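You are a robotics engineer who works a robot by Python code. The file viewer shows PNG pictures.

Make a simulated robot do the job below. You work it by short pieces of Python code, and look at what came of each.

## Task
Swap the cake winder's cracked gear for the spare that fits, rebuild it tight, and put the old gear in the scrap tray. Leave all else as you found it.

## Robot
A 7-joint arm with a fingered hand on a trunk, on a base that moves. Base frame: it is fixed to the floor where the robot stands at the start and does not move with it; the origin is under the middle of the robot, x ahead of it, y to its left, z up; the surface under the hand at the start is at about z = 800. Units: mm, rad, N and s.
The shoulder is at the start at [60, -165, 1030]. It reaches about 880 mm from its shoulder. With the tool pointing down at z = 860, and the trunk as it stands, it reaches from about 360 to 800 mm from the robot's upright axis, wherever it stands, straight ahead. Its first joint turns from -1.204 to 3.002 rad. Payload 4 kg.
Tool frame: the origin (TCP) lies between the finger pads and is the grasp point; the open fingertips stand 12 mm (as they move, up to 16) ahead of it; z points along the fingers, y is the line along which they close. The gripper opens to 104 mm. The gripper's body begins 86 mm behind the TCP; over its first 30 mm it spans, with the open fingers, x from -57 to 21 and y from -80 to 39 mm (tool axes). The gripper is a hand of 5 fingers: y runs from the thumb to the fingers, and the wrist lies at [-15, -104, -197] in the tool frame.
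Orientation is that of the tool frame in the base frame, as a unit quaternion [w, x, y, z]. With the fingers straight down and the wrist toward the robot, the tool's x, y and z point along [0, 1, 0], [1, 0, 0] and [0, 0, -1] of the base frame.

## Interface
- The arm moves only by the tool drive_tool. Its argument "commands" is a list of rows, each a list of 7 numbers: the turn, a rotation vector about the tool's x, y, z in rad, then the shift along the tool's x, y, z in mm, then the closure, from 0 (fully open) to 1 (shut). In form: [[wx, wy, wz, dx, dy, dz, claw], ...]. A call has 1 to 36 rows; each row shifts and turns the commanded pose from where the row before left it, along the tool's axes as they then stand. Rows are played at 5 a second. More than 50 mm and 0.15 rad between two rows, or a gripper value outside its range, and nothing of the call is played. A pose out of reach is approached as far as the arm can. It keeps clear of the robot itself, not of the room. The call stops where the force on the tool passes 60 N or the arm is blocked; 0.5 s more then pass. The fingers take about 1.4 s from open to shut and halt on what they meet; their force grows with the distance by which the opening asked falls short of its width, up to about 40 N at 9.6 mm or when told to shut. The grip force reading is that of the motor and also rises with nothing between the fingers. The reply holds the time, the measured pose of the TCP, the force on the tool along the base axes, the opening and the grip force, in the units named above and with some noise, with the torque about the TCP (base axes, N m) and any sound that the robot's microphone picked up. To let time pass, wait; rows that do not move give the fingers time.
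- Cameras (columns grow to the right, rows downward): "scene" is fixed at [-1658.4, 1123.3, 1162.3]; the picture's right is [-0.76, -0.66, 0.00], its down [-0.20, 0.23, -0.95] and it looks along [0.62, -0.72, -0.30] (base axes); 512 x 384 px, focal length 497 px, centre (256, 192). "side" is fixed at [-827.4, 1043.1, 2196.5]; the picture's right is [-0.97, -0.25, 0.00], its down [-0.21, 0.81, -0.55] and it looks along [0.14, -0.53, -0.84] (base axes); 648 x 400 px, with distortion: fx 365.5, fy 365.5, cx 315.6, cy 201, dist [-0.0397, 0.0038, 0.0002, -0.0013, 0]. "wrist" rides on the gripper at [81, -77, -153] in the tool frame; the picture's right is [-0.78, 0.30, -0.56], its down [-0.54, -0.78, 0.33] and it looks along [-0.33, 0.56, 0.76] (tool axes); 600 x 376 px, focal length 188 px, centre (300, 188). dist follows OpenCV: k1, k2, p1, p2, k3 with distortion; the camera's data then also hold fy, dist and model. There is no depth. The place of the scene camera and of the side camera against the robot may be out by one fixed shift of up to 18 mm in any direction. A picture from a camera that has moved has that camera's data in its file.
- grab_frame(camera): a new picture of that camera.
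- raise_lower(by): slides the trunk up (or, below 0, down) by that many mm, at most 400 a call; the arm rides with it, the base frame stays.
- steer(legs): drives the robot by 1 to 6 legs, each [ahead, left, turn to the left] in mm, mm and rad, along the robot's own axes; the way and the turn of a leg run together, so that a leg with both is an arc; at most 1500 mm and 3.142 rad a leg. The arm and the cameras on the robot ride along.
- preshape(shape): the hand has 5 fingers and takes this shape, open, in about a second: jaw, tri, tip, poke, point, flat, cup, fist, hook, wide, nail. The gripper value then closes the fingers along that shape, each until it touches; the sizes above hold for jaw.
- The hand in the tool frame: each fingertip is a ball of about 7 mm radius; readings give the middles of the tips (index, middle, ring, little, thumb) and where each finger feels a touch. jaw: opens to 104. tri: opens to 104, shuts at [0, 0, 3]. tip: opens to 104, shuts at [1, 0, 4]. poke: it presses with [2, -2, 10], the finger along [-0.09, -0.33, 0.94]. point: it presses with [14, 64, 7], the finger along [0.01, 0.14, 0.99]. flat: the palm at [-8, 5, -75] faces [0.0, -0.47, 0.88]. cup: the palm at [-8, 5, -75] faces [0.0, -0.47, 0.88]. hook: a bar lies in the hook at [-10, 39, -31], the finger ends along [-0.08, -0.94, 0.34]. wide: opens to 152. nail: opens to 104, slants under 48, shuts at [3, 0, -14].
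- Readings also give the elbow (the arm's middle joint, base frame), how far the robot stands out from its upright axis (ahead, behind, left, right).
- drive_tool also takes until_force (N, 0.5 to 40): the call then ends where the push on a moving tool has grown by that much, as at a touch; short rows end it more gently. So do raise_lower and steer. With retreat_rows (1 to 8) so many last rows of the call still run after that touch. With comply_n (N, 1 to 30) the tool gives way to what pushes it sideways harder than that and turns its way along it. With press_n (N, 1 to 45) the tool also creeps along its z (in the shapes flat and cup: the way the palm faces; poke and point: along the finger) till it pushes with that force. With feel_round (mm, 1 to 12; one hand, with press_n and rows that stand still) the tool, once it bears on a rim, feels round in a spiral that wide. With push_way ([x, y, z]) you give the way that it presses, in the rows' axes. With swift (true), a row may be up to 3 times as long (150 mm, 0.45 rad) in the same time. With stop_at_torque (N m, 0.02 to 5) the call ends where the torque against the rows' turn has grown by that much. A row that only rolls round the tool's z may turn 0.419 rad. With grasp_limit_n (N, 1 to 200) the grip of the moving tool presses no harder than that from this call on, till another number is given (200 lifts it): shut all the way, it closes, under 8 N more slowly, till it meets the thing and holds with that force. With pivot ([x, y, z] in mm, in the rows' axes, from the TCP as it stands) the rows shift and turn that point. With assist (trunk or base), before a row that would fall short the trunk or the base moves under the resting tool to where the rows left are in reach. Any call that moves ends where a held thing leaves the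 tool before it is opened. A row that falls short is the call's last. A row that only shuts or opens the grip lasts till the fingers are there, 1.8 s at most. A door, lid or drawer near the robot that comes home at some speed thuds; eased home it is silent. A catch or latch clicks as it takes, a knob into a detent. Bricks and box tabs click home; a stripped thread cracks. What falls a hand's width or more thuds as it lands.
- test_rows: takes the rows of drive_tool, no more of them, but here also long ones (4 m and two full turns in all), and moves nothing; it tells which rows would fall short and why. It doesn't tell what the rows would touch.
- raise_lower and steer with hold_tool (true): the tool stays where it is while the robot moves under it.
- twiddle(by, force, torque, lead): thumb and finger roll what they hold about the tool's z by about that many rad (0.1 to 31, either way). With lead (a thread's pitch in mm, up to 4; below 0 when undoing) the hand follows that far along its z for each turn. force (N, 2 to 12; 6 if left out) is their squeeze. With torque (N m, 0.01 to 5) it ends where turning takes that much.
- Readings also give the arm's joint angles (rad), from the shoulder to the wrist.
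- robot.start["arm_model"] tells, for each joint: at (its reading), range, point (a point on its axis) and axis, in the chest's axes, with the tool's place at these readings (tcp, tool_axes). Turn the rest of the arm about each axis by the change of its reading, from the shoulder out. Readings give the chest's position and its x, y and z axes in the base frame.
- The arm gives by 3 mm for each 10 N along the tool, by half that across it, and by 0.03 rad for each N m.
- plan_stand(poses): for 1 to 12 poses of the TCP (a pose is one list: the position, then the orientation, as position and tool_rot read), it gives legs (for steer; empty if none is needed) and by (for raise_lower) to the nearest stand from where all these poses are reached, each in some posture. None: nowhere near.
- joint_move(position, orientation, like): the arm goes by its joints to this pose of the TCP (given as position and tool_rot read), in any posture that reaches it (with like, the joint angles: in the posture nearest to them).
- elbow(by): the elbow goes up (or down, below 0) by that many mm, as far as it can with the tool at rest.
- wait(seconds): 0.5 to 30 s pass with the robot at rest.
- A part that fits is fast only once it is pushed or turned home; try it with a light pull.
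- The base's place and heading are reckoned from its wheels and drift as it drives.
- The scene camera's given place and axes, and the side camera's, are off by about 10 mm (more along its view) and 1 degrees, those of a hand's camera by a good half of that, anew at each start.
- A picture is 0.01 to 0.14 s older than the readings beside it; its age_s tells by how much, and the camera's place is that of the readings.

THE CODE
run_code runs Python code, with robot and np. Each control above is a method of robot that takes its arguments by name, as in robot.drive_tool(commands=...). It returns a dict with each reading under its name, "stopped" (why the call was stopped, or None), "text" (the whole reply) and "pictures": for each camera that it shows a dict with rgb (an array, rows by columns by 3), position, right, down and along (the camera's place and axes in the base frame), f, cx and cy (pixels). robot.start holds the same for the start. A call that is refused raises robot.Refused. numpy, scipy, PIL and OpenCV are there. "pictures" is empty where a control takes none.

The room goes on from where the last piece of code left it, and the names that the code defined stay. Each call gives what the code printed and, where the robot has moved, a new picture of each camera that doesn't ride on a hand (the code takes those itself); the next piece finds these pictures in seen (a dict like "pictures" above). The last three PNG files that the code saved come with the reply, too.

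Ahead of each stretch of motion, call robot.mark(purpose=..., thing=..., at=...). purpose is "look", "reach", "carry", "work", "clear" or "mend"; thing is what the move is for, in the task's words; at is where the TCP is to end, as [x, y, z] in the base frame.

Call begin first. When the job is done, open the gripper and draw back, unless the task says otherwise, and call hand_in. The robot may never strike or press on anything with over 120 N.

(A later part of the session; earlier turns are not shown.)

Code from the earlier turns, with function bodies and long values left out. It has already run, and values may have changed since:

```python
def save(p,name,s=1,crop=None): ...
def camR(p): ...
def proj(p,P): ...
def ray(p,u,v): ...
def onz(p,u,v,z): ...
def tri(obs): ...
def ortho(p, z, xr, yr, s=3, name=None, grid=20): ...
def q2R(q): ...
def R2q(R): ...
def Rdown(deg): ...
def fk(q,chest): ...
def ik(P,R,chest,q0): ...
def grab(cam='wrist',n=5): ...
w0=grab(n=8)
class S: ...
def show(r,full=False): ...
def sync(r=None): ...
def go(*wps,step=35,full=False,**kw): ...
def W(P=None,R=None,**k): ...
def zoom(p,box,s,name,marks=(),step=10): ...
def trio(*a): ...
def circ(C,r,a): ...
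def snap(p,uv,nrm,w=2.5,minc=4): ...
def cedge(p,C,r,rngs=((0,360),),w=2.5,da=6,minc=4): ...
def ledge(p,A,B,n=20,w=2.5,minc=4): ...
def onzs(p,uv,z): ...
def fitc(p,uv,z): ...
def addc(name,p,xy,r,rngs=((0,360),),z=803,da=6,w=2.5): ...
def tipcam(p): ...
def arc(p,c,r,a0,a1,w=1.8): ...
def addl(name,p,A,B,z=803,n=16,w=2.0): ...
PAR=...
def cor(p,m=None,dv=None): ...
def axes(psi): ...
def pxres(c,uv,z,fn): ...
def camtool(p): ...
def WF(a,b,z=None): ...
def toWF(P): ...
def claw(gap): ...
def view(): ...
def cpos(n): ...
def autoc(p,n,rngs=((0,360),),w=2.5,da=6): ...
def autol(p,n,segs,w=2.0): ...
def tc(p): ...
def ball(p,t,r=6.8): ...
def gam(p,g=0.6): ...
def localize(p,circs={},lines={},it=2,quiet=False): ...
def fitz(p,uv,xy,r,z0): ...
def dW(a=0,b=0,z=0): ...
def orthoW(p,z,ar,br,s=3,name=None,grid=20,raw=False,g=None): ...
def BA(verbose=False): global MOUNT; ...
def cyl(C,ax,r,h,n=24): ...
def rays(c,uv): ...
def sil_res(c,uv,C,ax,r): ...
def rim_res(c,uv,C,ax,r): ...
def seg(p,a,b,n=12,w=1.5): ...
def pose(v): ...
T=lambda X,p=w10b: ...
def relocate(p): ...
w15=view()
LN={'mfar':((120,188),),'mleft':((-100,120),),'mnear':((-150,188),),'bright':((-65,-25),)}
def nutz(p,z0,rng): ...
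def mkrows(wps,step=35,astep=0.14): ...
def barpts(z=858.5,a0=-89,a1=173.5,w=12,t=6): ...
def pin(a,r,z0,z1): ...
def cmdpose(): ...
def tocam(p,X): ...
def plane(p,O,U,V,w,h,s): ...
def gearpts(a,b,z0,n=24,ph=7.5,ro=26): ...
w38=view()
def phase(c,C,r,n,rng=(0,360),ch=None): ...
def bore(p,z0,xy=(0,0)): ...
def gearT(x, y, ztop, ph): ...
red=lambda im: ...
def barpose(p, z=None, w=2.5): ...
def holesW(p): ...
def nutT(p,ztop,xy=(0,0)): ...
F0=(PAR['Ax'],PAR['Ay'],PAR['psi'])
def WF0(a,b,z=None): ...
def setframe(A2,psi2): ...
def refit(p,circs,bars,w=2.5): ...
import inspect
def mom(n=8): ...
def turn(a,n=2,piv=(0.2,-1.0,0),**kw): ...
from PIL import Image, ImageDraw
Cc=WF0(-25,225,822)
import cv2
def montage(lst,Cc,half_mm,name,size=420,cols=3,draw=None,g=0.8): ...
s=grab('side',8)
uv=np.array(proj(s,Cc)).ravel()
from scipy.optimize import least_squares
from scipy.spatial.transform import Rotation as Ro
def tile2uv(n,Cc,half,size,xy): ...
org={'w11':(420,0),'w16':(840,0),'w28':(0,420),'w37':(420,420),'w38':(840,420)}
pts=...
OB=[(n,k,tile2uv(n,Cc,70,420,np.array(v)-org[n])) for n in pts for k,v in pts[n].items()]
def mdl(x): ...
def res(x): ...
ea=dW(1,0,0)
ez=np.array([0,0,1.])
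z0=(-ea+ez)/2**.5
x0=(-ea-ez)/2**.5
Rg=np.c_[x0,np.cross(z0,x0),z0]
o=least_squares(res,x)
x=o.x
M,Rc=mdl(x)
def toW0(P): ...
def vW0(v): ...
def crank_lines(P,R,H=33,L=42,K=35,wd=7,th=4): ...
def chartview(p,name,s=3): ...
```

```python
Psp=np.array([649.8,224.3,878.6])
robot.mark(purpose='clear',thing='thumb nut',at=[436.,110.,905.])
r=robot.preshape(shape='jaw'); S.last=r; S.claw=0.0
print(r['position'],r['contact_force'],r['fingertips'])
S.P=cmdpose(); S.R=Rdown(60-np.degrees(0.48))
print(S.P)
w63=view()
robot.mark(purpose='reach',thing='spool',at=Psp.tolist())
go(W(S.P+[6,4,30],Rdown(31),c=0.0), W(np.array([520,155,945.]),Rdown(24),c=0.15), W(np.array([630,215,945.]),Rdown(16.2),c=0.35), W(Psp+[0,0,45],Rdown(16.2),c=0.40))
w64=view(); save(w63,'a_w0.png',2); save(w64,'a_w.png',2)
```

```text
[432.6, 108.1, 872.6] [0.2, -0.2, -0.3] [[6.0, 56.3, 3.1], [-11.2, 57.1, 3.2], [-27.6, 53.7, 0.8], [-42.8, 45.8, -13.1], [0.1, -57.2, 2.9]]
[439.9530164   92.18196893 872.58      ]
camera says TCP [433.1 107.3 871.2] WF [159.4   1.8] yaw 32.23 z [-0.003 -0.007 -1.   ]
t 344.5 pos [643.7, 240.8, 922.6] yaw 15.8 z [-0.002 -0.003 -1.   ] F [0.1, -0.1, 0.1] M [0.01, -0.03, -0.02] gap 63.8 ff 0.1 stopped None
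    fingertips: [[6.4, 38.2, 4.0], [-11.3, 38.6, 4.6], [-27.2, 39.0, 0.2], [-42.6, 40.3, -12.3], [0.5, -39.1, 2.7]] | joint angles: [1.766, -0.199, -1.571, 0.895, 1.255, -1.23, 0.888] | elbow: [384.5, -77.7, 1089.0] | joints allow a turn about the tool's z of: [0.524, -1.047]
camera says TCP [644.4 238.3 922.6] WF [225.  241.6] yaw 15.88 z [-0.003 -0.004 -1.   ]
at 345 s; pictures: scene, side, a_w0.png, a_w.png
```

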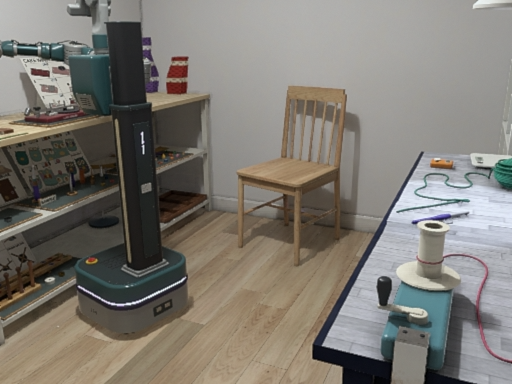

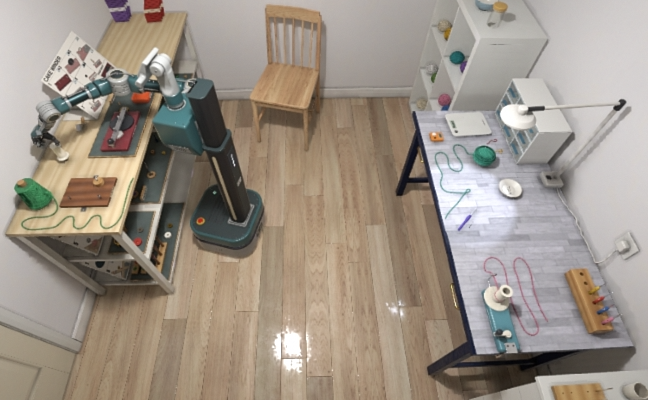

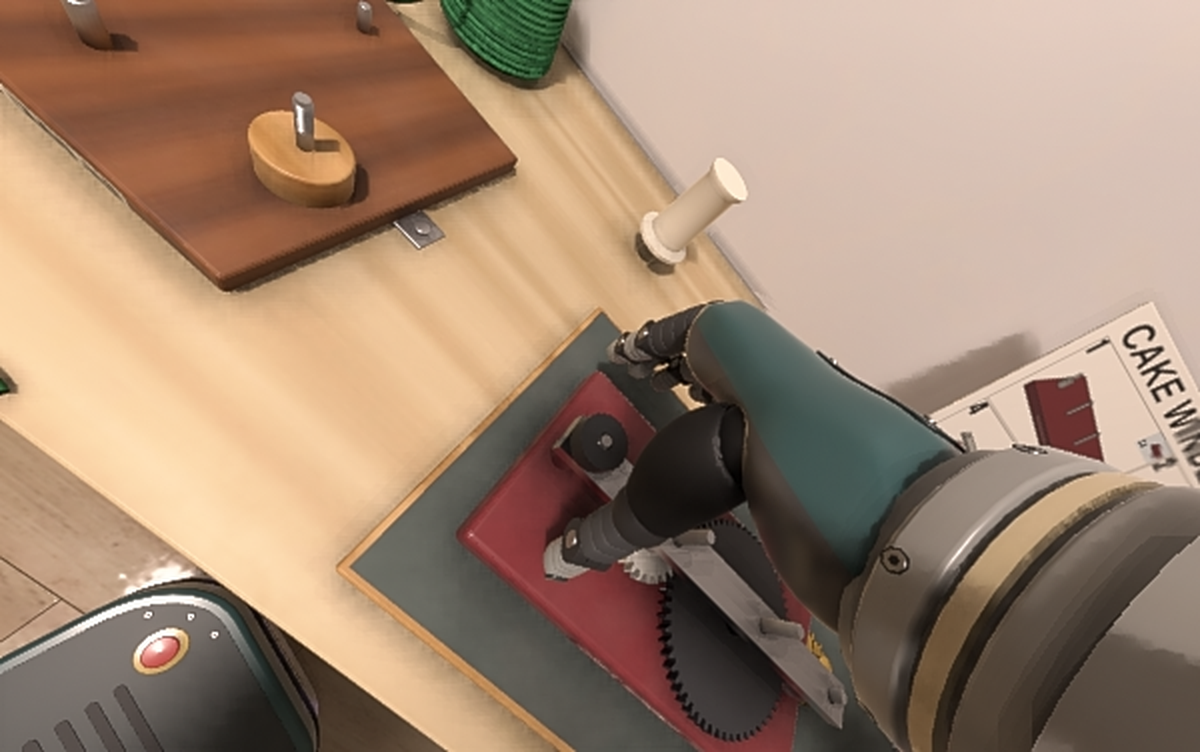

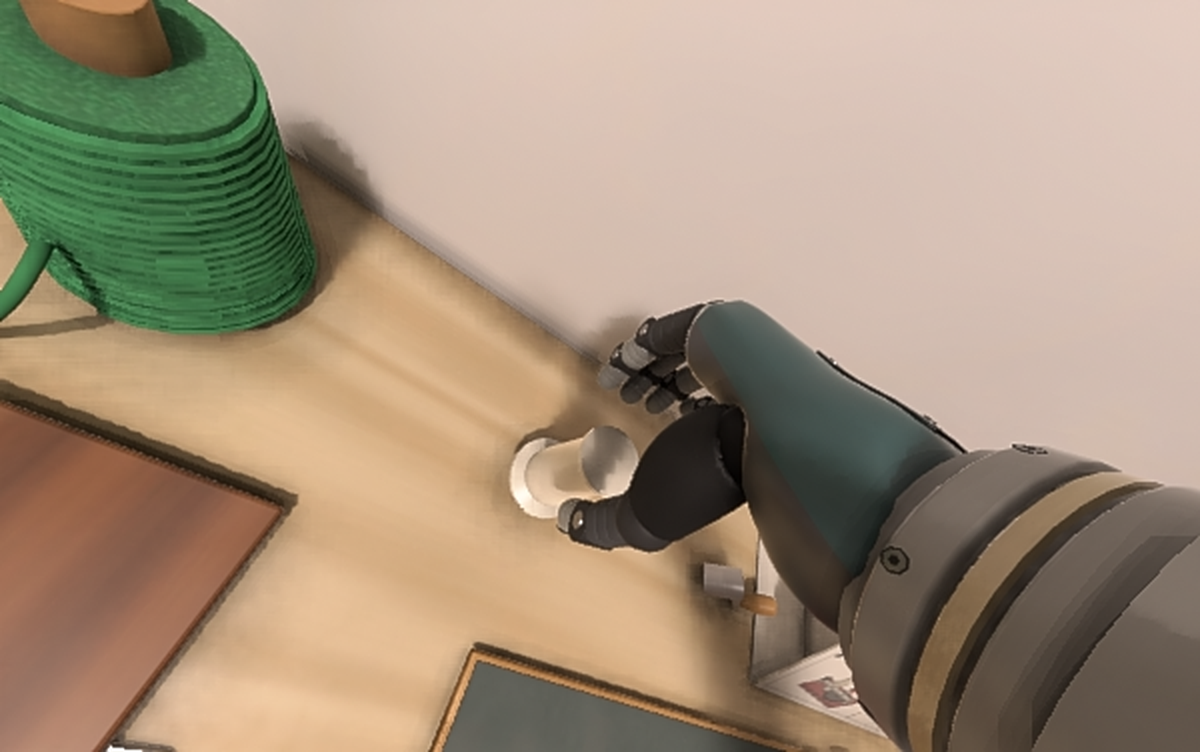

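```python
S.P=cmdpose(); print(S.P)
def spoolfit(p,C0,ztop,quiet=False,rng_top=((0,360),),rng_fl=((0,360),)):
    c_=cor(p); out={}
    for nm,z,r_,rg in (('top',ztop,20.1,rng_top),('fl',ztop-79.05,28.2,rng_fl)):
        C=np.r_[C0[:2],z]
        for wd in (3,2):
            uv=cedge(p,C,r_,rngs=rg,w=wd)
            f=fitc(p,uv,z)
            print(nm,len(uv),f)
        out[nm]=uv
    return out
montage(['w64','w18'],np.r_[Psp[:2],870],70,'a_m.png',cols=2,size=600,draw=[(np.c_[Psp[0]+r_*np.cos(np.linspace(0,6.3,40)),Psp[1]-1.3+r_*np.sin(np.linspace(0,6.3,40)),np.full(40,z)],(255,0,0)) for r_,z in ((20.1,906),(28.2,827))])
o=spoolfit(w64,Psp+[0,-1.3,0],906)
```

```text
[642.98889974 238.72236641 922.04      ]
top 60 (array([652.77582704, 223.31158235,  19.49937265]), np.float64(1.7422411550879693))
top 60 (array([652.10160119, 223.49093645,  19.77748713]), np.float64(1.3563882191005203))
fl 58 (array([654.02249768, 222.03370214,  28.02059827]), np.float64(1.9003847443196609))
fl 56 (array([652.74131781, 222.09724725,  28.10719961]), np.float64(1.7777014108455262))
at 345 s; pictures: scene, side, a_m.png
```

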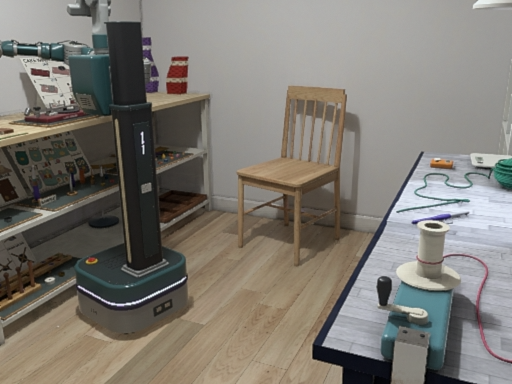

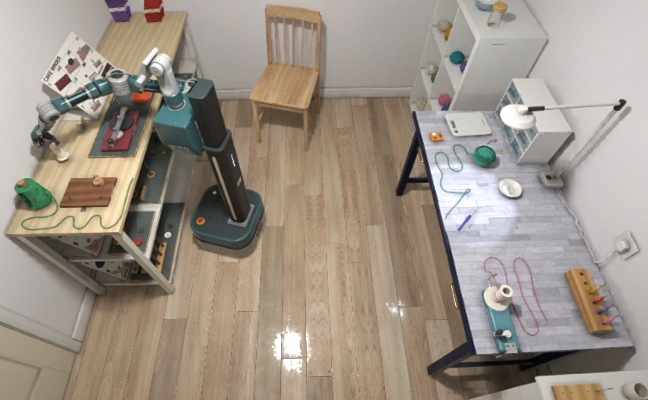

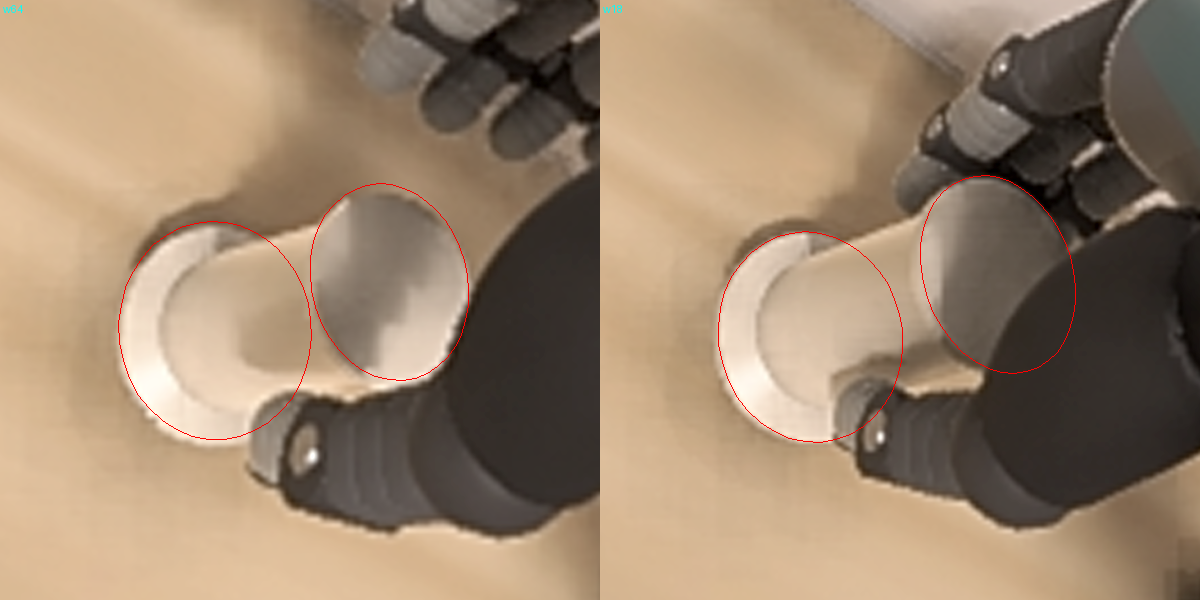

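```python
c_=cor(w64)
print(c_.keys())
def edgefit(p,C,r_,rngs,ws=(3,2,1.5)):
    c_=cor(p); C=np.array(C,float)
    for wd in ws:
        uv=cedge(c_,C,r_,rngs=rngs,w=wd)
        o=least_squares(lambda x:rim_res(c_,np.array(uv),np.r_[x,C[2]],np.array([0,0,1.]),r_),C[:2],loss='soft_l1',f_scale=0.3)
        C=np.r_[o.x,C[2]]
    return C,np.array(uv),np.std(o.fun)
for z,r_ in ((906,20.1),(827,28.2)):
    C=np.r_[648.6,221.6,z]
    for a in range(0,360,45): print(a,np.array(proj(c_,C+r_*np.array([np.cos(np.radians(a)),np.sin(np.radians(a)),0]))).ravel().round(0),end=' ')
    print()
C1,uv1,sd=edgefit(w64,[648.6,221.6,906],20.1,((0,360),)); print(C1,sd,len(uv1))
C2,uv2,sd=edgefit(w64,[648.6,221.6,827],28.2,((60,230),)); print(C2,sd,len(uv2))
zoom(w64,(245,200,335,275),10,'a_z.png',marks=list(uv1)+list(uv2))
```

```text
dict_keys(['position', 'right', 'down', 'along', 'f', 'cx', 'cy', 'age_s', 'rgb', 'sd', 'tP', 'tR', 'tips', 'rP'])
0 [313. 217.] 45 [303. 212.] 90 [293. 218.] 135 [290. 231.] 180 [296. 244.] 225 [308. 248.] 270 [317. 242.] 315 [319. 229.] 
0 [284. 224.] 45 [272. 219.] 90 [260. 225.] 135 [255. 240.] 180 [261. 254.] 225 [275. 259.] 270 [287. 251.] 315 [290. 237.] 
[648.69991232 221.79879762 906.        ] 0.4233880226473958 60
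[648.79548532 220.96123076 827.        ] 0.10447645686442804 29
at 345 s; pictures: a_z.png
```

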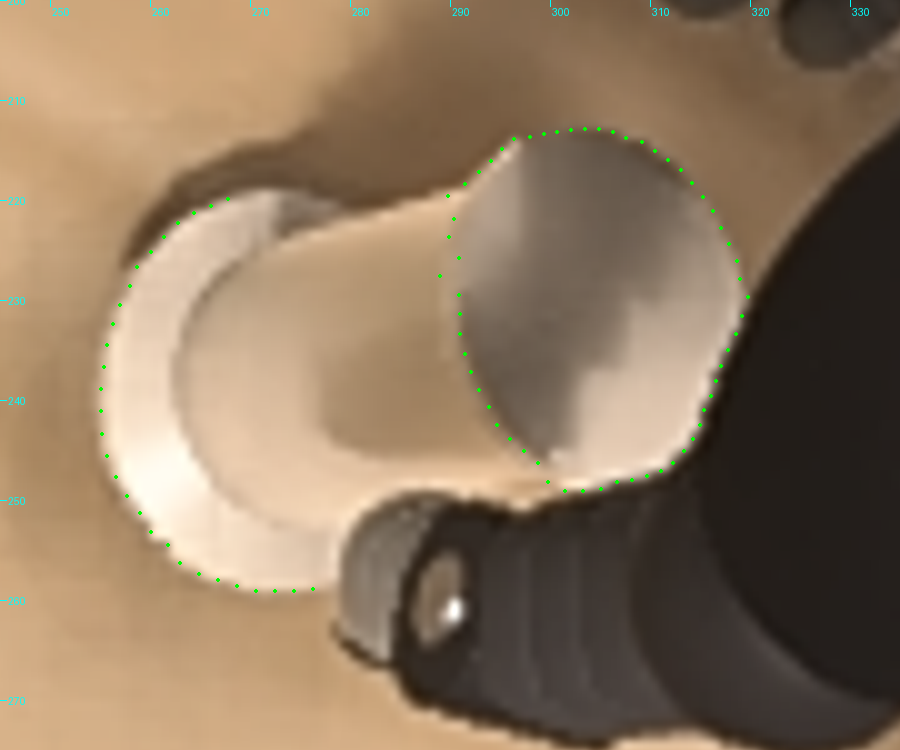

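```python
Pg=np.array([648.5,223.6,878.6])
robot.mark(purpose='reach',thing='spool',at=Pg.tolist())
go(W(Pg+[0,1,28],Rdown(16.2),c=0.42), W(Pg,Rdown(16.2),c=0.47,step=16))
w65=view()
C2,uv2,sd=edgefit(w65,[648.8,221.6,827],28.2,((60,230),)); print(C2,sd,len(uv2))
print('in tool',w65['tR'].T@(C2-w65['tP']))
zoom(w65,(245,190,345,280),9,'a_z.png',marks=list(uv2))
```

```text
t 345.6 pos [648.6, 224.6, 878.1] yaw 15.8 z [-0.002 -0.003 -1.   ] F [0.0, 0.2, 0.2] M [0.04, -0.03, -0.03] gap 54.6 ff 0.0 stopped None
    fingertips: [[6.4, 34.0, 4.3], [-11.0, 34.8, 4.7], [-28.0, 34.8, 0.4], [-43.0, 36.7, -12.0], [-0.1, -35.1, 2.5]] | joint angles: [1.714, -0.143, -1.635, 0.974, 1.227, -1.166, 0.939] | elbow: [388.5, -97.1, 1071.3] | joints allow a turn about the tool's z of: [0.524, -1.047]
camera says TCP [649.5 223.8 877.2] WF [209.6 242.4] yaw 15.89 z [-0.001 -0.003 -1.   ]
[648.48227435 222.03751151 827.        ] 0.13727239972849264 29
in tool [-1.31668471 -1.36458187 50.15903128]
at 346 s; pictures: scene, side, a_z.png
```

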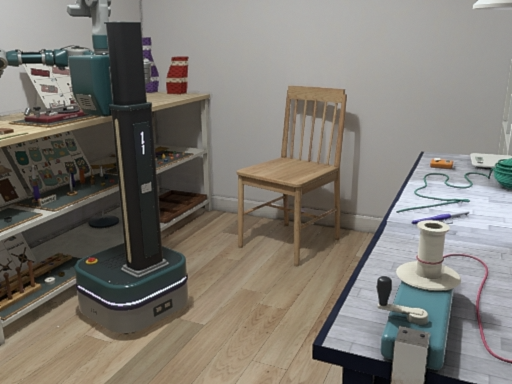

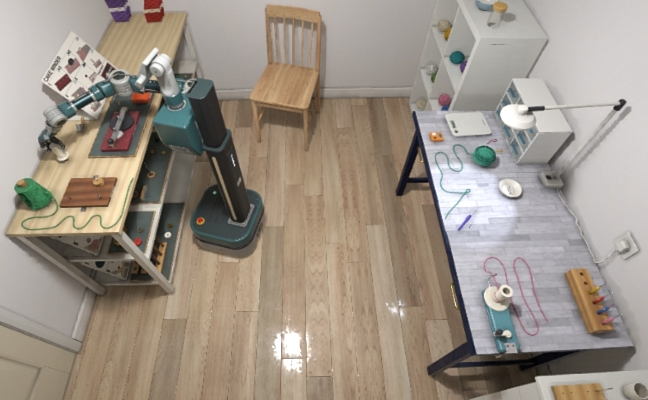

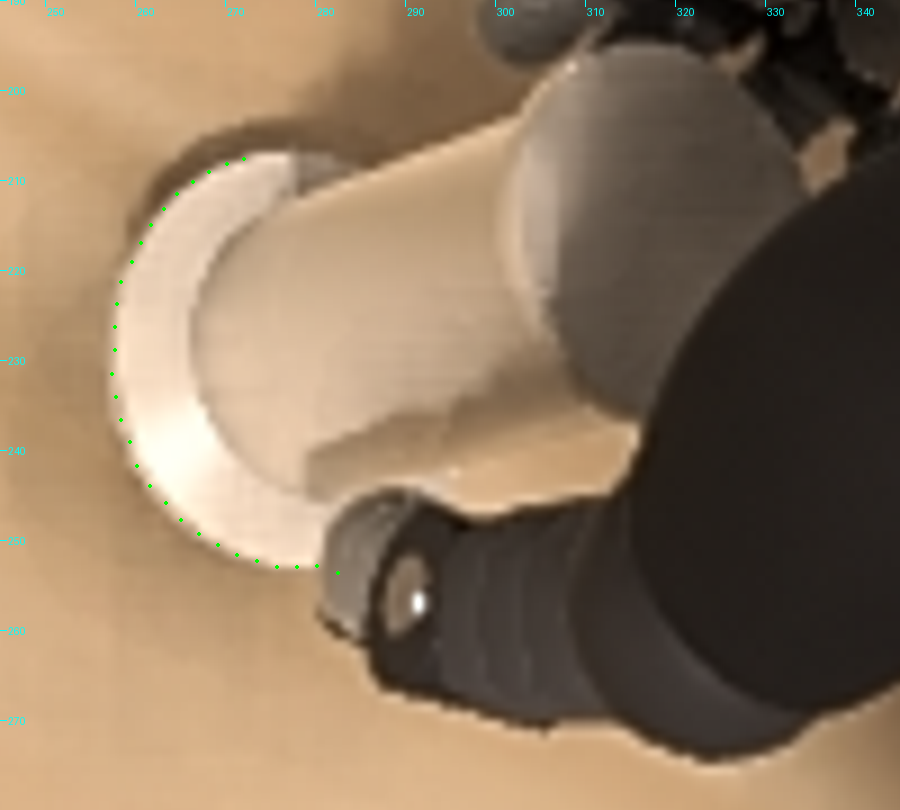

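```python
r=robot.drive_tool(commands=[[0,0,0,0,0,0,1.0]],grasp_limit_n=18); S.claw=1.0; S.last=r
print(r['position'],r['contact_force'],r['finger_gap'],r['finger_force'],r['fingertips'],r['touch'])
w66=view()
def spool_in_hand(p,x0=(-1.3,-1.0,0,0,-27.8),show_=None):
    # params: axis xy at tool z=0, slopes dx/dz, dy/dz, z of top (tool frame)
    c_=cor(p); x=np.array(x0,float); R=p['tR']; P=p['tP']
    def circles(x):
        ax=np.array([x[2],x[3],1.]); ax/=np.linalg.norm(ax)
        top=np.array([x[0],x[1],0])+ax*x[4]/ax[2]
        return P+R@top, P+R@(top+79.05*ax), R@ax
    for wd in (3,2,1.5):
        T,F,ax=circles(x)
        u1=np.array(cedge(c_,T,20.1,rngs=((-15,60),),w=wd)); u2=np.array(cedge(c_,F,28.2,rngs=((60,215),),w=wd))
        def res(x):
            T,F,ax=circles(x)
            return np.r_[rim_res(c_,u1,T,ax,20.1),rim_res(c_,u2,F,ax,28.2),(x[4]-x0[4])*0.05,(x[2]-x0[2])*3,(x[3]-x0[3])*3]
        o=least_squares(res,x,loss='soft_l1',f_scale=0.3); x=o.x
    T,F,ax=circles(x); foot=R.T@(T+108.2*ax-P)
    print('x',x.round(3),'sd',o.fun.std().round(2),'flange',(R.T@(F-P)).round(2),'foot',foot.round(2))
    if show_: zoom(p,(245,190,345,280),9,show_,marks=list(u1)+list(u2))
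    return x,foot
for n in ('w14','w15','w17'): spool_in_hand(globals()[n])
spool_in_hand(w66,show_='a_z.png')
zoom(w15,(245,190,345,280),9,'a_z2.png')
```

```text
[648.7, 224.4, 878.1] [0.4, 0.6, 0.0] 28.6 18.0 [[5.8, 22.2, 3.6], [-11.0, 21.8, 3.4], [-28.1, 15.7, 0.4], [-43.3, 17.9, -12.1], [0.4, -22.2, 3.6]] [[4.4, 18.3, 4.6], [-7.7, 16.9, 4.6], None, None, [0.7, -17.1, 3.1]]
camera says TCP [649.6 223.6 877.2] WF [209.4 242.4] yaw 15.88 z [-0.001 -0.003 -1.   ]
x [-1.8570e+00  2.0600e-01  1.4000e-02 -2.6000e-02 -2.6576e+01] sd 0.32 flange [-1.11 -1.15 52.44] foot [-0.69 -1.9  81.58]
x [ 2.5800e-01  5.6100e-01  8.0000e-03 -9.0000e-03 -2.8089e+01] sd 0.2 flange [ 0.65  0.13 50.96] foot [ 0.88 -0.12 80.1 ]
x [-2.2310e+00  3.5600e-01  2.0000e-03 -2.4000e-02 -2.6918e+01] sd 0.16 flange [-2.11 -0.9  52.11] foot [-2.04 -1.6  81.25]
x [-1.9710e+00  4.8900e-01  1.0000e-03 -2.3000e-02 -2.8793e+01] sd 0.29 flange [-1.9  -0.67 50.24] foot [-1.86 -1.34 79.38]
at 347 s; pictures: scene, side, a_z.png, a_z2.png
```

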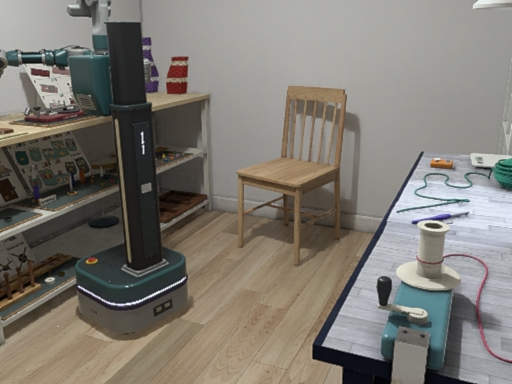

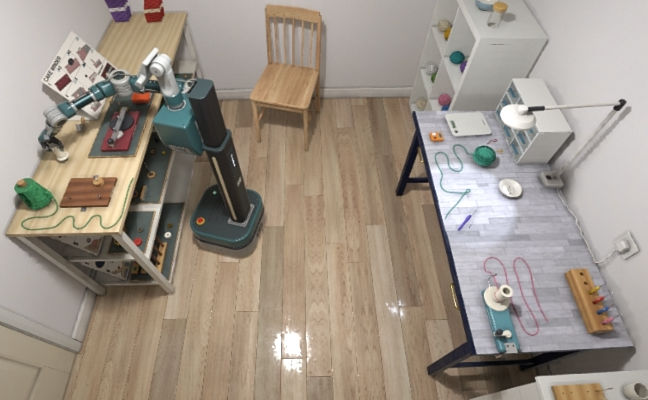

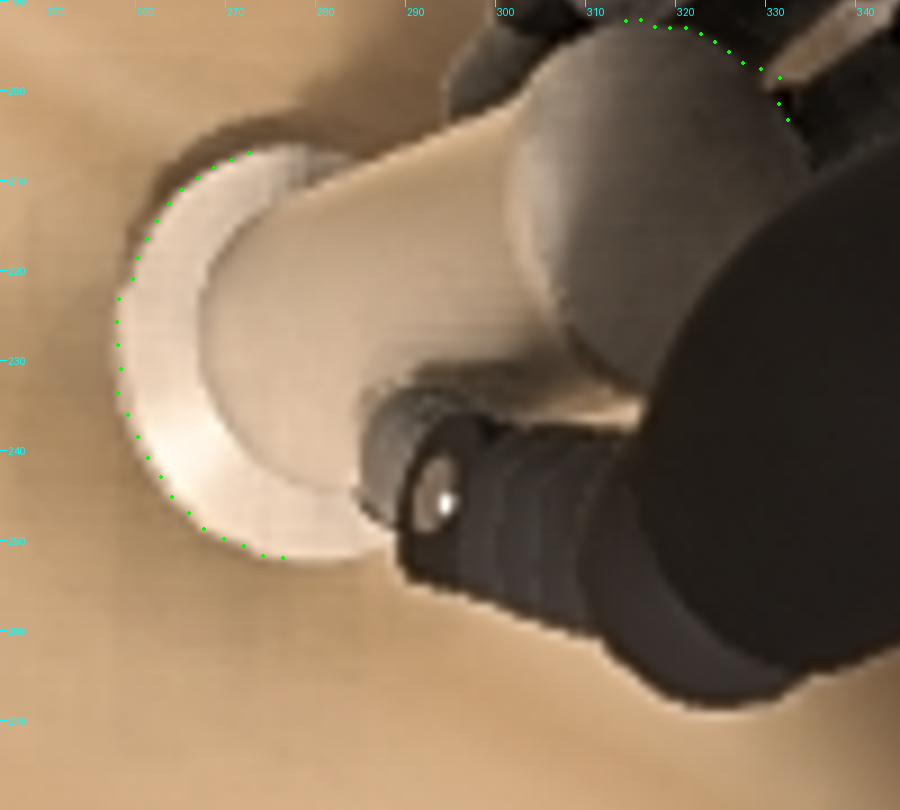

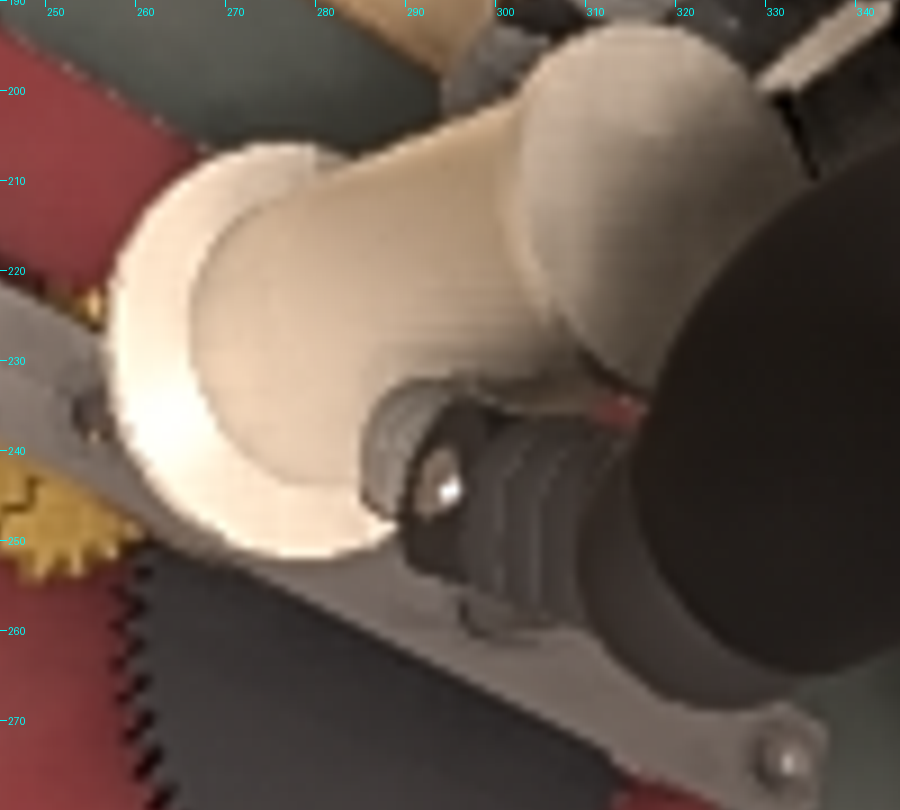

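```python
for nm in ('CS','LB','LG','LN','LT','LS','LL'):
    print(nm,globals()[nm])
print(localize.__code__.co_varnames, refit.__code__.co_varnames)
print([k for k in w63.keys()])
try:
    localize(w63,{'stud':((0,360),),'ax1':((0,360),)},{k:v for k,v in LN.items()})
except Exception as e: print('err',e)
def winder_lines(col=(255,0,0)):
    t=np.linspace(0,2*np.pi,25); out=[]
    for a,z,r_ in ((0,882,3),(0,858.5,4),(84.63,882,3),(84.63,858.5,4),(160.53,874.6,3),(160.53,873.3,14.8),(-76,868,3)):
        out.append((np.array([WF(a+r_*np.cos(u),r_*np.sin(u),z) for u in t]),col))
    for b in (-12,12): out.append((np.array([WF(-85,b,858.5),WF(170,b,858.5)]),(0,255,0)))
    return out
montage(['w63'],WF(60,0,865),140,'a_m.png',cols=1,size=1000,draw=winder_lines())
```

```text
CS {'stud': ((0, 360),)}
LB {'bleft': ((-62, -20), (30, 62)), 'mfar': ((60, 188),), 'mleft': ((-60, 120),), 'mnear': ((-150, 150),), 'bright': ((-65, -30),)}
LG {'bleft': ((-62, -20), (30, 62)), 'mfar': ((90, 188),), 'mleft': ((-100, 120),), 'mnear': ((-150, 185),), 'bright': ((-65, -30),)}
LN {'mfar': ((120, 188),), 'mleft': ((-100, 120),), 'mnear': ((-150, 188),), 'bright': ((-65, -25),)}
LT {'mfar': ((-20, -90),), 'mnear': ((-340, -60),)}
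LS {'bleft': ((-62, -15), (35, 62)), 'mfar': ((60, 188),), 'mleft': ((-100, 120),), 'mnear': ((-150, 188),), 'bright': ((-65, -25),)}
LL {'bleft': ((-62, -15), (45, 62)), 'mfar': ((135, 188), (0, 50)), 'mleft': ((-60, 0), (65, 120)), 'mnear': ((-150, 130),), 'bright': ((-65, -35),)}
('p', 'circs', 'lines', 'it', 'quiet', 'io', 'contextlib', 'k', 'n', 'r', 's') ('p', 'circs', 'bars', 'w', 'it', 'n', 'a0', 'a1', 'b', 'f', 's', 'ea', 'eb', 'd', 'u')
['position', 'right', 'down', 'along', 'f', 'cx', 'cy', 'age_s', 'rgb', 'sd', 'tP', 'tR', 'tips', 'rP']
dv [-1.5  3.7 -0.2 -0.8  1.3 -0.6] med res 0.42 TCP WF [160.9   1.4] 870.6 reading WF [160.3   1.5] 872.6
at 347 s; pictures: a_m.png
```

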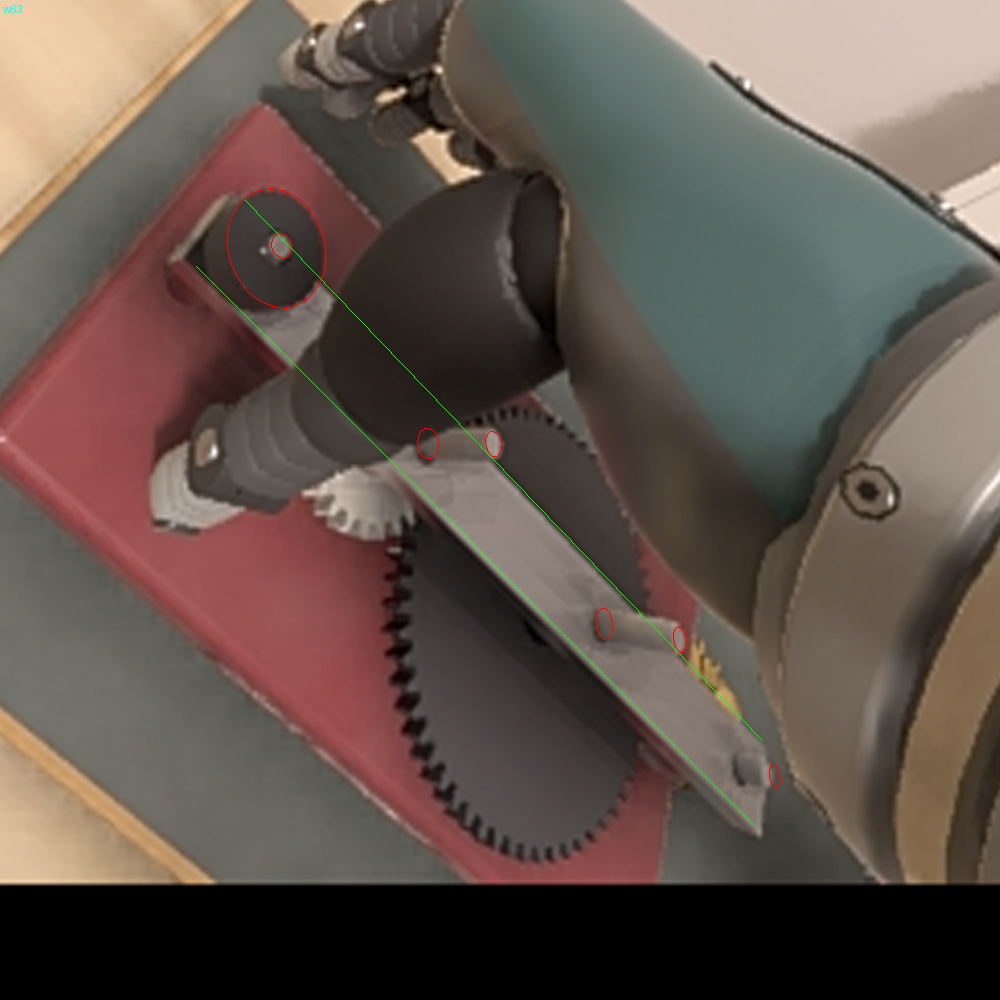

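```python
Rw=Rdown(16.4)
Ph=WF(84.63+1.5,1.0,970)
robot.mark(purpose='carry',thing='spool',at=WF(86.1,1.0,938.3).tolist())
go(W(S.P+[0,0,14],Rw), W(WF(195,215,930),Rw), W(WF(150,125,975),Rw), W(WF(100,28,980),Rw), W(WF(87,3,976),Rw,step=20), W(Ph,Rw))
w67=view()
xs,foot=spool_in_hand(w67)
save(w67,'a_w.png',2)
montage([w67],WF(60,0,865),140,'a_m.png',cols=1,size=1000,draw=winder_lines())
```

```text
t 351.1 pos [453.1, 38.0, 970.9] yaw 16.3 z [-0.006 -0.005 -1.   ] F [-0.4, 0.4, -1.2] M [-0.01, 0.04, 0.0] gap 26.3 ff 18.1 stopped None
    fingertips: [[6.7, 20.2, 4.3], [-12.2, 21.3, 4.5], [-28.1, 15.5, 0.1], [-43.2, 17.1, -11.7], [0.4, -22.2, 3.6]] | touch: [[6.2, 16.8, 4.3], [-8.4, 17.0, 4.6], -, -, [-0.1, -16.6, 3.1]] | joint angles: [1.944, 0.536, -1.484, 2.089, 1.37, -1.475, 1.302] | elbow: [341.8, -322.3, 1137.0] | joints allow a turn about the tool's z of: [2.443, -3.84]
camera says TCP [453.2  37.6 969.4] WF [86.9  1.3] yaw 16.32 z [-0.007 -0.005 -1.   ]
x [-1.5020e+00  6.3400e-01  2.0000e-02 -2.7000e-02 -2.8777e+01] sd 0.28 flange [-0.49 -0.72 50.23] foot [ 0.1  -1.5  79.36]
at 351 s; pictures: scene, side, a_w.png, a_m.png
```

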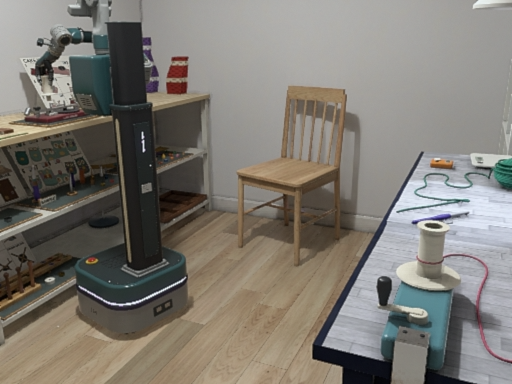

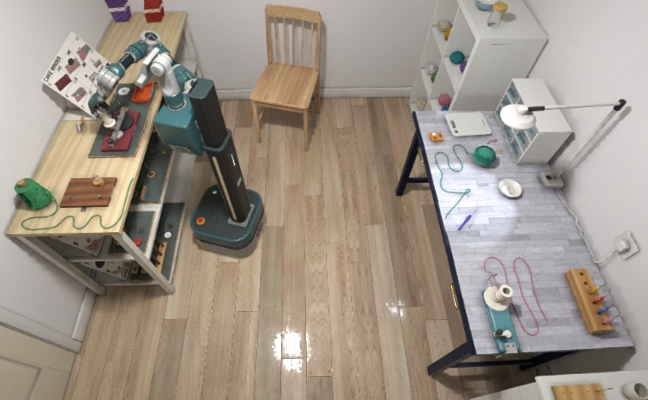

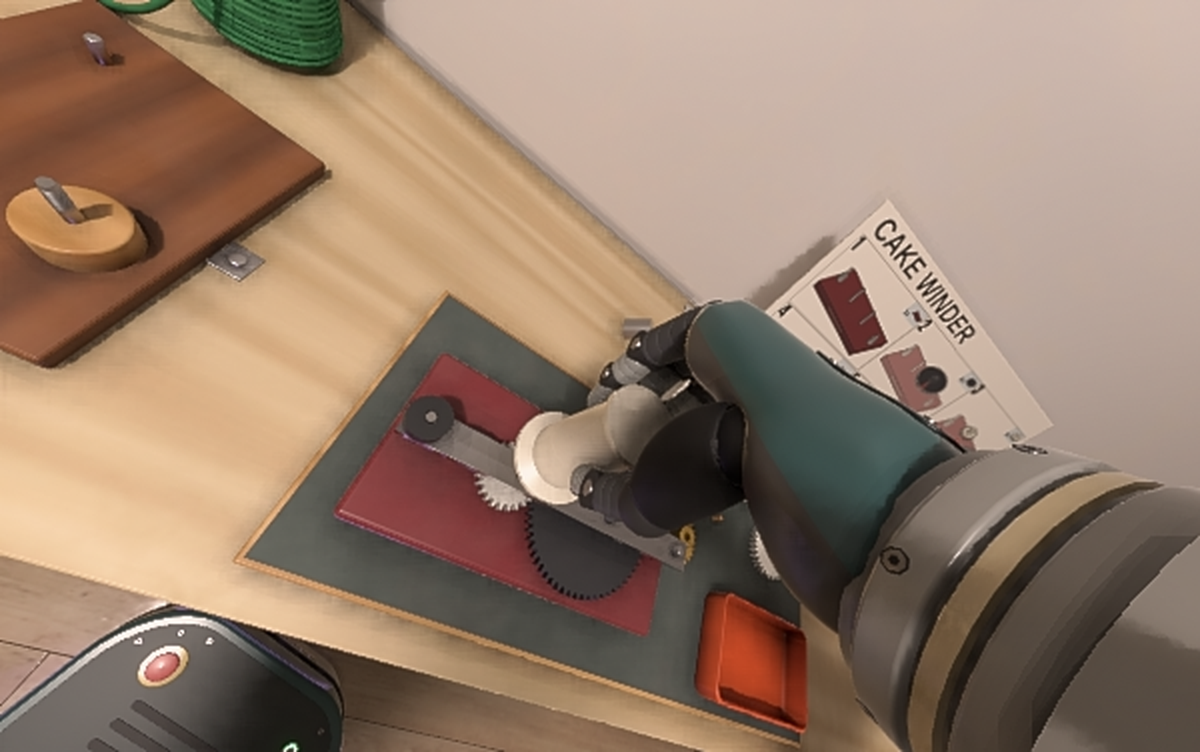

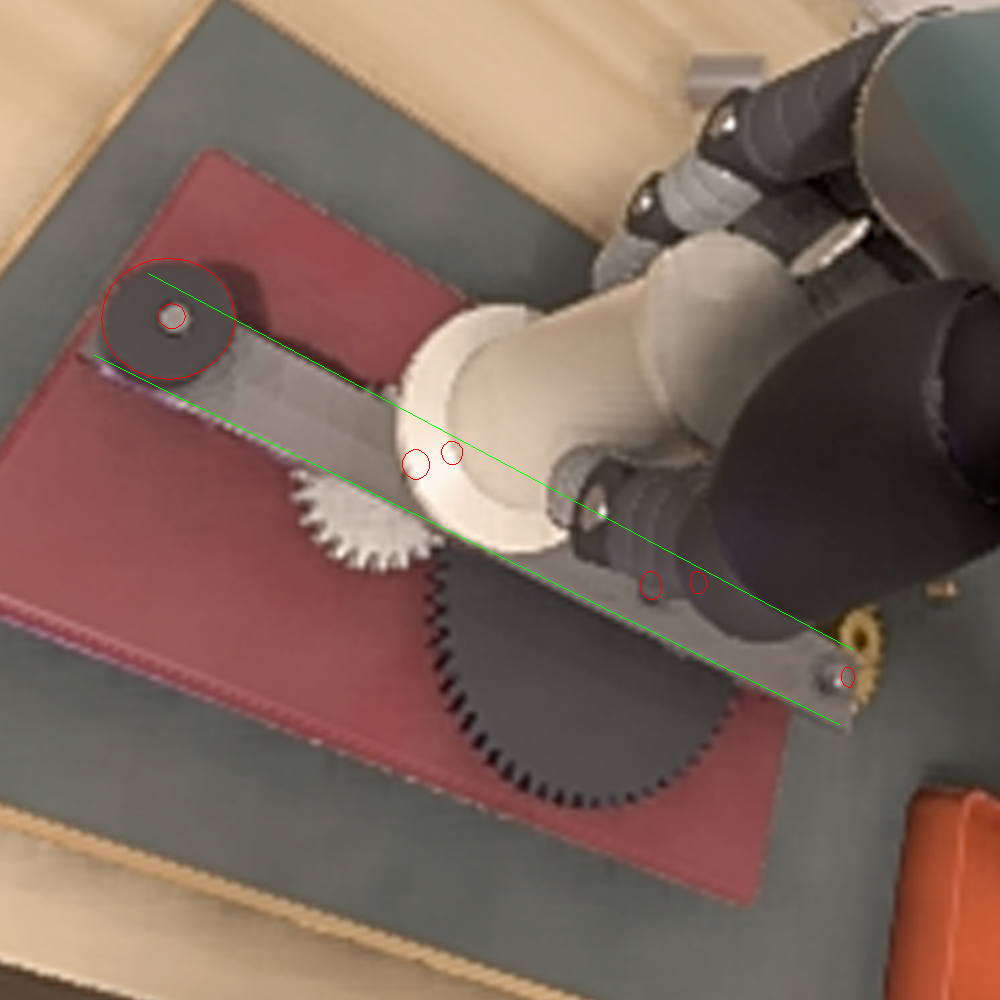

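```python
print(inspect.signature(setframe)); print(F0 if 'F0' in globals() else None)
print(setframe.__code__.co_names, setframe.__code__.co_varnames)
LSP={'bleft': ((-62, -20), (30, 62)), 'mfar': ((90, 188),), 'mleft': ((-100, 120),), 'mnear': ((-150, 188),), 'bright': ((-65, -25),)}
localize(w67,{'stud':((0,360),)},LSP)
def axle_in_tool(p,a,z=882): return p['lR'].T@(WF(a,0,z)-p['lP'])
print('axle top',axle_in_tool(w67,84.63),'up',w67['lR'].T@[0,0,1])
zoom(w67,(320,240,400,300),12,'a_z.png')
montage(['w14','w15','w67'],WF(84,0,930),150,'a_m.png',cols=3,size=500)
```

```text
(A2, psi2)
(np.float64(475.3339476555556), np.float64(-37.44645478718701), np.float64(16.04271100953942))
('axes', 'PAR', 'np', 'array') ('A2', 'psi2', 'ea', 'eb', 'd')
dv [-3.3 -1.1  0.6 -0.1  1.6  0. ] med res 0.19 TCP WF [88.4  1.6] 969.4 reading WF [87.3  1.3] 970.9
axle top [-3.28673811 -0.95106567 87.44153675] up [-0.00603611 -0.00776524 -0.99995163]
at 351 s; pictures: a_z.png, a_m.png
```

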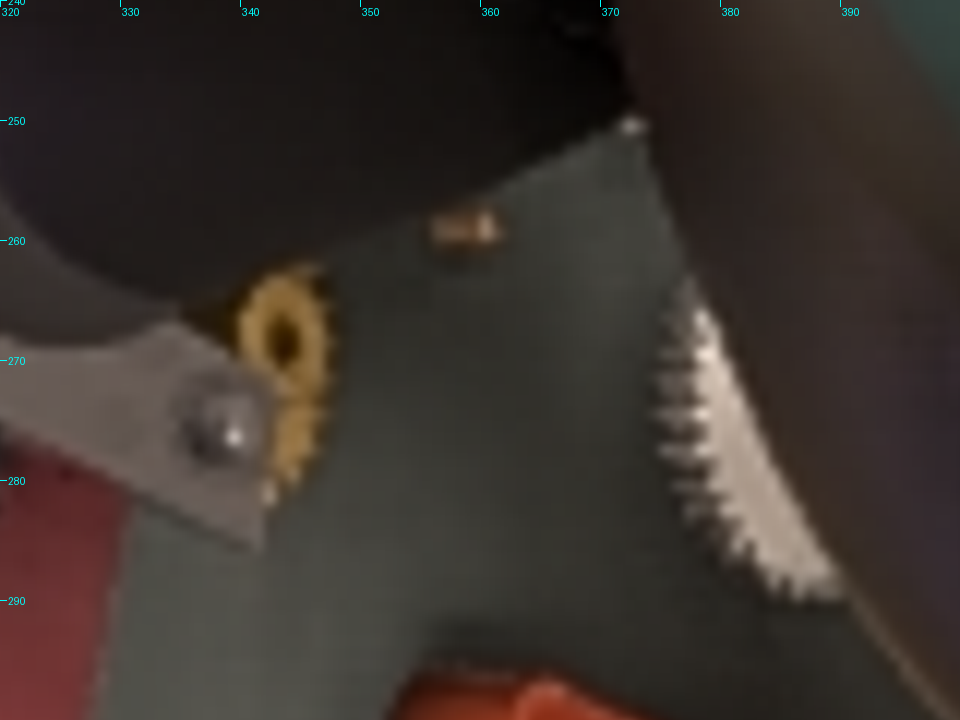

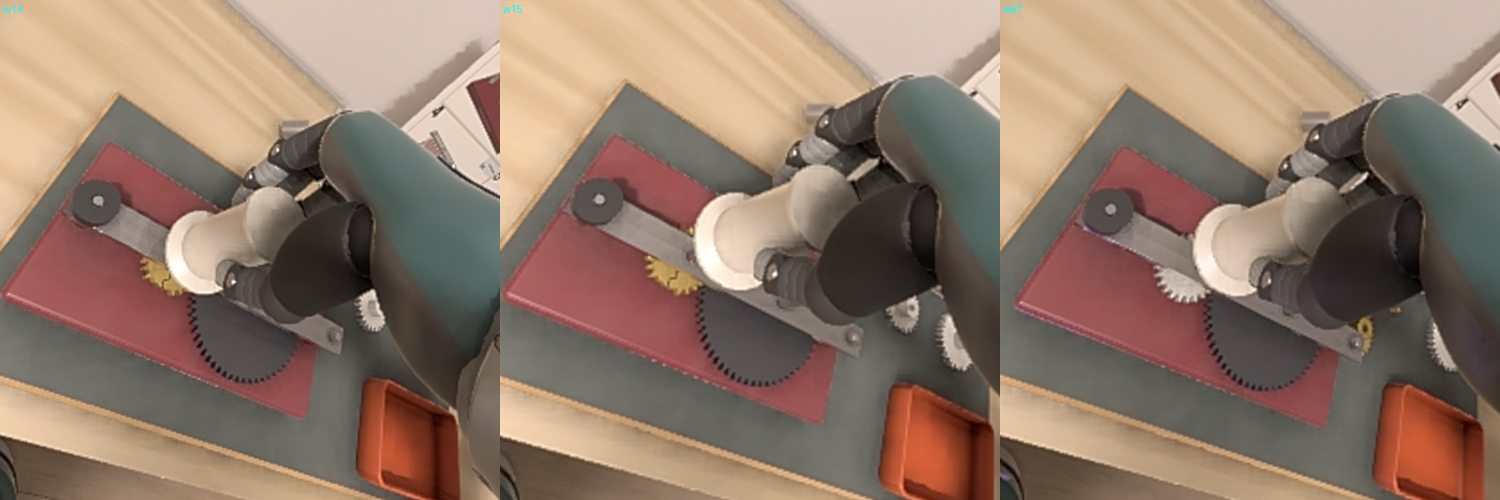

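```python
Fcur=(PAR['Ax'],PAR['Ay'],PAR['psi']); print(Fcur)
def withF0(fn):
    sv=(PAR['Ax'],PAR['Ay'],PAR['psi'])
    setframe(np.array(F0[:2]),F0[2])
    try: return fn()
    finally: setframe(np.array(sv[:2]),sv[2])
def ref():
    print(WF(0,0,0),WF0(0,0,0))
    for n in ('w13','w14','w15'):
        p=globals()[n]
        localize(p,{'stud':((0,360),)},LSP)
        up=p['lR'].T@[0,0,1]
        print(n,'axle base',axle_in_tool(p,84.63,858.5).round(2),'flange lvl',axle_in_tool(p,84.63,887.7).round(2),'top',axle_in_tool(p,84.63,966.7).round(2),up.round(3))
        spool_in_hand(p)
withF0(ref)
print(WF(0,0,0),PAR['Ax'],PAR['Ay'],PAR['psi'])
```

```text
(np.float64(476.6765078785341), np.float64(-46.02315178917151), np.float64(16.507105201421197))
[475.33394766 -37.44645479   0.        ] [475.33394766 -37.44645479   0.        ]
dv [-0.5 -0.4  0.3 -1.5  0.2  1. ] med res 0.21 TCP WF [84.8  0.9] 938.5 reading WF [84.6 -0.3] 940.1
w13 axle base [ 0.1  -0.49 80.  ] flange lvl [-0.   -0.63 50.8 ] top [ -0.27  -1.03 -28.2 ] [-0.003 -0.005 -1.   ]
x [-1.0200e-01 -1.8510e+00  1.1000e-02 -6.0000e-03 -2.8248e+01] sd 0.12 flange [ 0.47 -2.16 50.8 ] foot [ 0.8  -2.34 79.94]
dv [-1.2  0.3 -0.2 -0.5 -0.1 -0.4] med res 0.17 TCP WF [85.9  0.9] 939.3 reading WF [85.3  0. ] 940.3
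w14 axle base [-0.9  -0.42 80.79] flange lvl [-1.02 -0.59 51.59] top [ -1.33  -1.07 -27.41] [-0.004 -0.006 -1.   ]
x [-1.8240e+00  3.3100e-01  1.4000e-02 -2.8000e-02 -2.7013e+01] sd 0.16 flange [-1.08 -1.11 52.  ] foot [-0.66 -1.91 81.13]
dv [ 0.3 -0.9 -1.4  0.7  1.2 -0.9] med res 0.22 TCP WF [85.7  0. ] 985.1 reading WF [86.4 -0.9] 986.2
w15 axle base [ -0.73   0.58 126.6 ] flange lvl [-0.8   0.44 97.4 ] top [-0.98  0.06 18.4 ] [-0.002 -0.005 -1.   ]
x [ 2.4000e-01  7.2200e-01  9.0000e-03 -1.4000e-02 -2.8154e+01] sd 0.21 flange [6.900e-01 1.000e-02 5.089e+01] foot [ 0.95 -0.39 80.03]
[476.67650788 -46.02315179   0.        ] 476.6765078785341 -46.02315178917151 16.507105201421197
at 351 s; pictures: none, as the robot has not moved
```

```python
MAT={'mfar': ((90, 188),), 'mleft': ((-100, 120),), 'mnear': ((-300, 188),)}
def relfit(p,a_t,quiet=False,bars=((105,140,-12),(110,135,12),(-80,50,-12)),base=True,pin=True):
    # pose of camera against winder-only features (stud, nut rim, bar edges, base ends) with priors
    c0=cor(p)
    def cam(x):
        c=dict(c0); R=Ro.from_rotvec(x[:3]*1e-3).as_matrix()
        for k in ('right','down','along'): c[k]=R@c0[k]
        c['position']=c0['position']+x[3:6]
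        return c,R
    x=np.zeros(6); up=np.array([0,0,1.])
    for wd in (3,2,1.5):
        c,_=cam(x); O=[]
        O.append(('c',WF(160.53,0,874.6),3.04,np.array(cedge(c,WF(160.53,0,874.6),3.04,w=wd,da=15))))
        O.append(('c',WF(160.53,0,873.3),14.8,np.array(cedge(c,WF(160.53,0,873.3),14.8,rngs=((-60,110),),w=wd))))
        Ls=[(WF(a0,b,858.5),WF(a1,b,858.5)) for a0,a1,b in bars]
        if base: Ls+=[(WF(PAR['bleft'],-62,PAR['bz']),WF(PAR['bleft'],-20,PAR['bz'])),(WF(PAR['bleft'],30,PAR['bz']),WF(PAR['bleft'],62,PAR['bz'])),(WF(PAR['bright'],-65,PAR['bz']),WF(PAR['bright'],-25,PAR['bz']))]
        for A,B in Ls: O.append(('l',A,B,np.array(ledge(c,A,B,n=14,w=wd))))
        def res(x,sep=False):
            c,_=cam(x); out=[]
            for k,A,B,uv in O:
                if len(uv)==0: out.append(np.zeros(0)); continue
                if k=='c': out.append(np.asarray(rim_res(c,uv,A,up,B)))
                else:
                    a=np.array(proj(c,A)).ravel(); b=np.array(proj(c,B)).ravel(); n=np.array([-(b-a)[1],(b-a)[0]]); n/=np.linalg.norm(n)
                    out.append((uv-a)@n)
            if sep: return out
            return np.r_[np.concatenate(out),x[:3]/2.0,x[3:]/2.0]
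        x=least_squares(res,x,loss='soft_l1',f_scale=0.4).x
    c,R=cam(x)
    lR=R@p['tR']; lP=c['position']+R@(p['tP']-c0['position'])
    if not quiet: print('dv',x.round(1),'res',[round(float(np.median(r_)),2) if len(r_) else None for r_ in res(x,True)],'TCP',toWF(lP).round(2),round(lP[2],1),'axle top in tool',(lR.T@(WF(a_t,0,882)-lP)).round(2))
    return lP,lR,c,O
withF0(lambda:[relfit(globals()[n],84.63) for n in ('w13','w14','w15')])
lP,lR,c,O=relfit(w67,84.63)
zoom(w67,(160,170,360,330),6,'a_z.png',marks=[u for o_ in O for u in o_[3]],step=20)
```

```text
dv [-4.4 -0.3  0.6  0.5  0.9 -1.3] res [0.12, 0.21, -0.19, 0.07, 0.08, -0.35, -0.28, -0.01] TCP [84.34  2.92] 936.5 axle top in tool [ 0.7  -2.59 54.56]
dv [-4.4 -0.2  0.3  0.7  0.8 -1.9] res [0.25, 0.31, -0.04, 0.14, 0.08, -0.32, -0.29, -0.01] TCP [85.82  2.14] 938.1 axle top in tool [-0.78 -1.78 56.08]
dv [-1.3 -0.2  0.9  0.2  0.2 -0.5] res [0.13, 0.21, -0.1, 0.11, -0.14, -0.23, -0.23, -0.01] TCP [84.75 -0.65] 985.6 axle top in tool [  0.26   1.27 103.56]
dv [-1.4 -0.7  1.8  0.5  0.6 -0.5] res [0.26, 0.26, -0.64, -0.15, -0.14, -0.01, -0.14, -0.06] TCP [87.15  2.16] 969.1 axle top in tool [-2.17 -1.49 87.1 ]
at 351 s; pictures: a_z.png
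```

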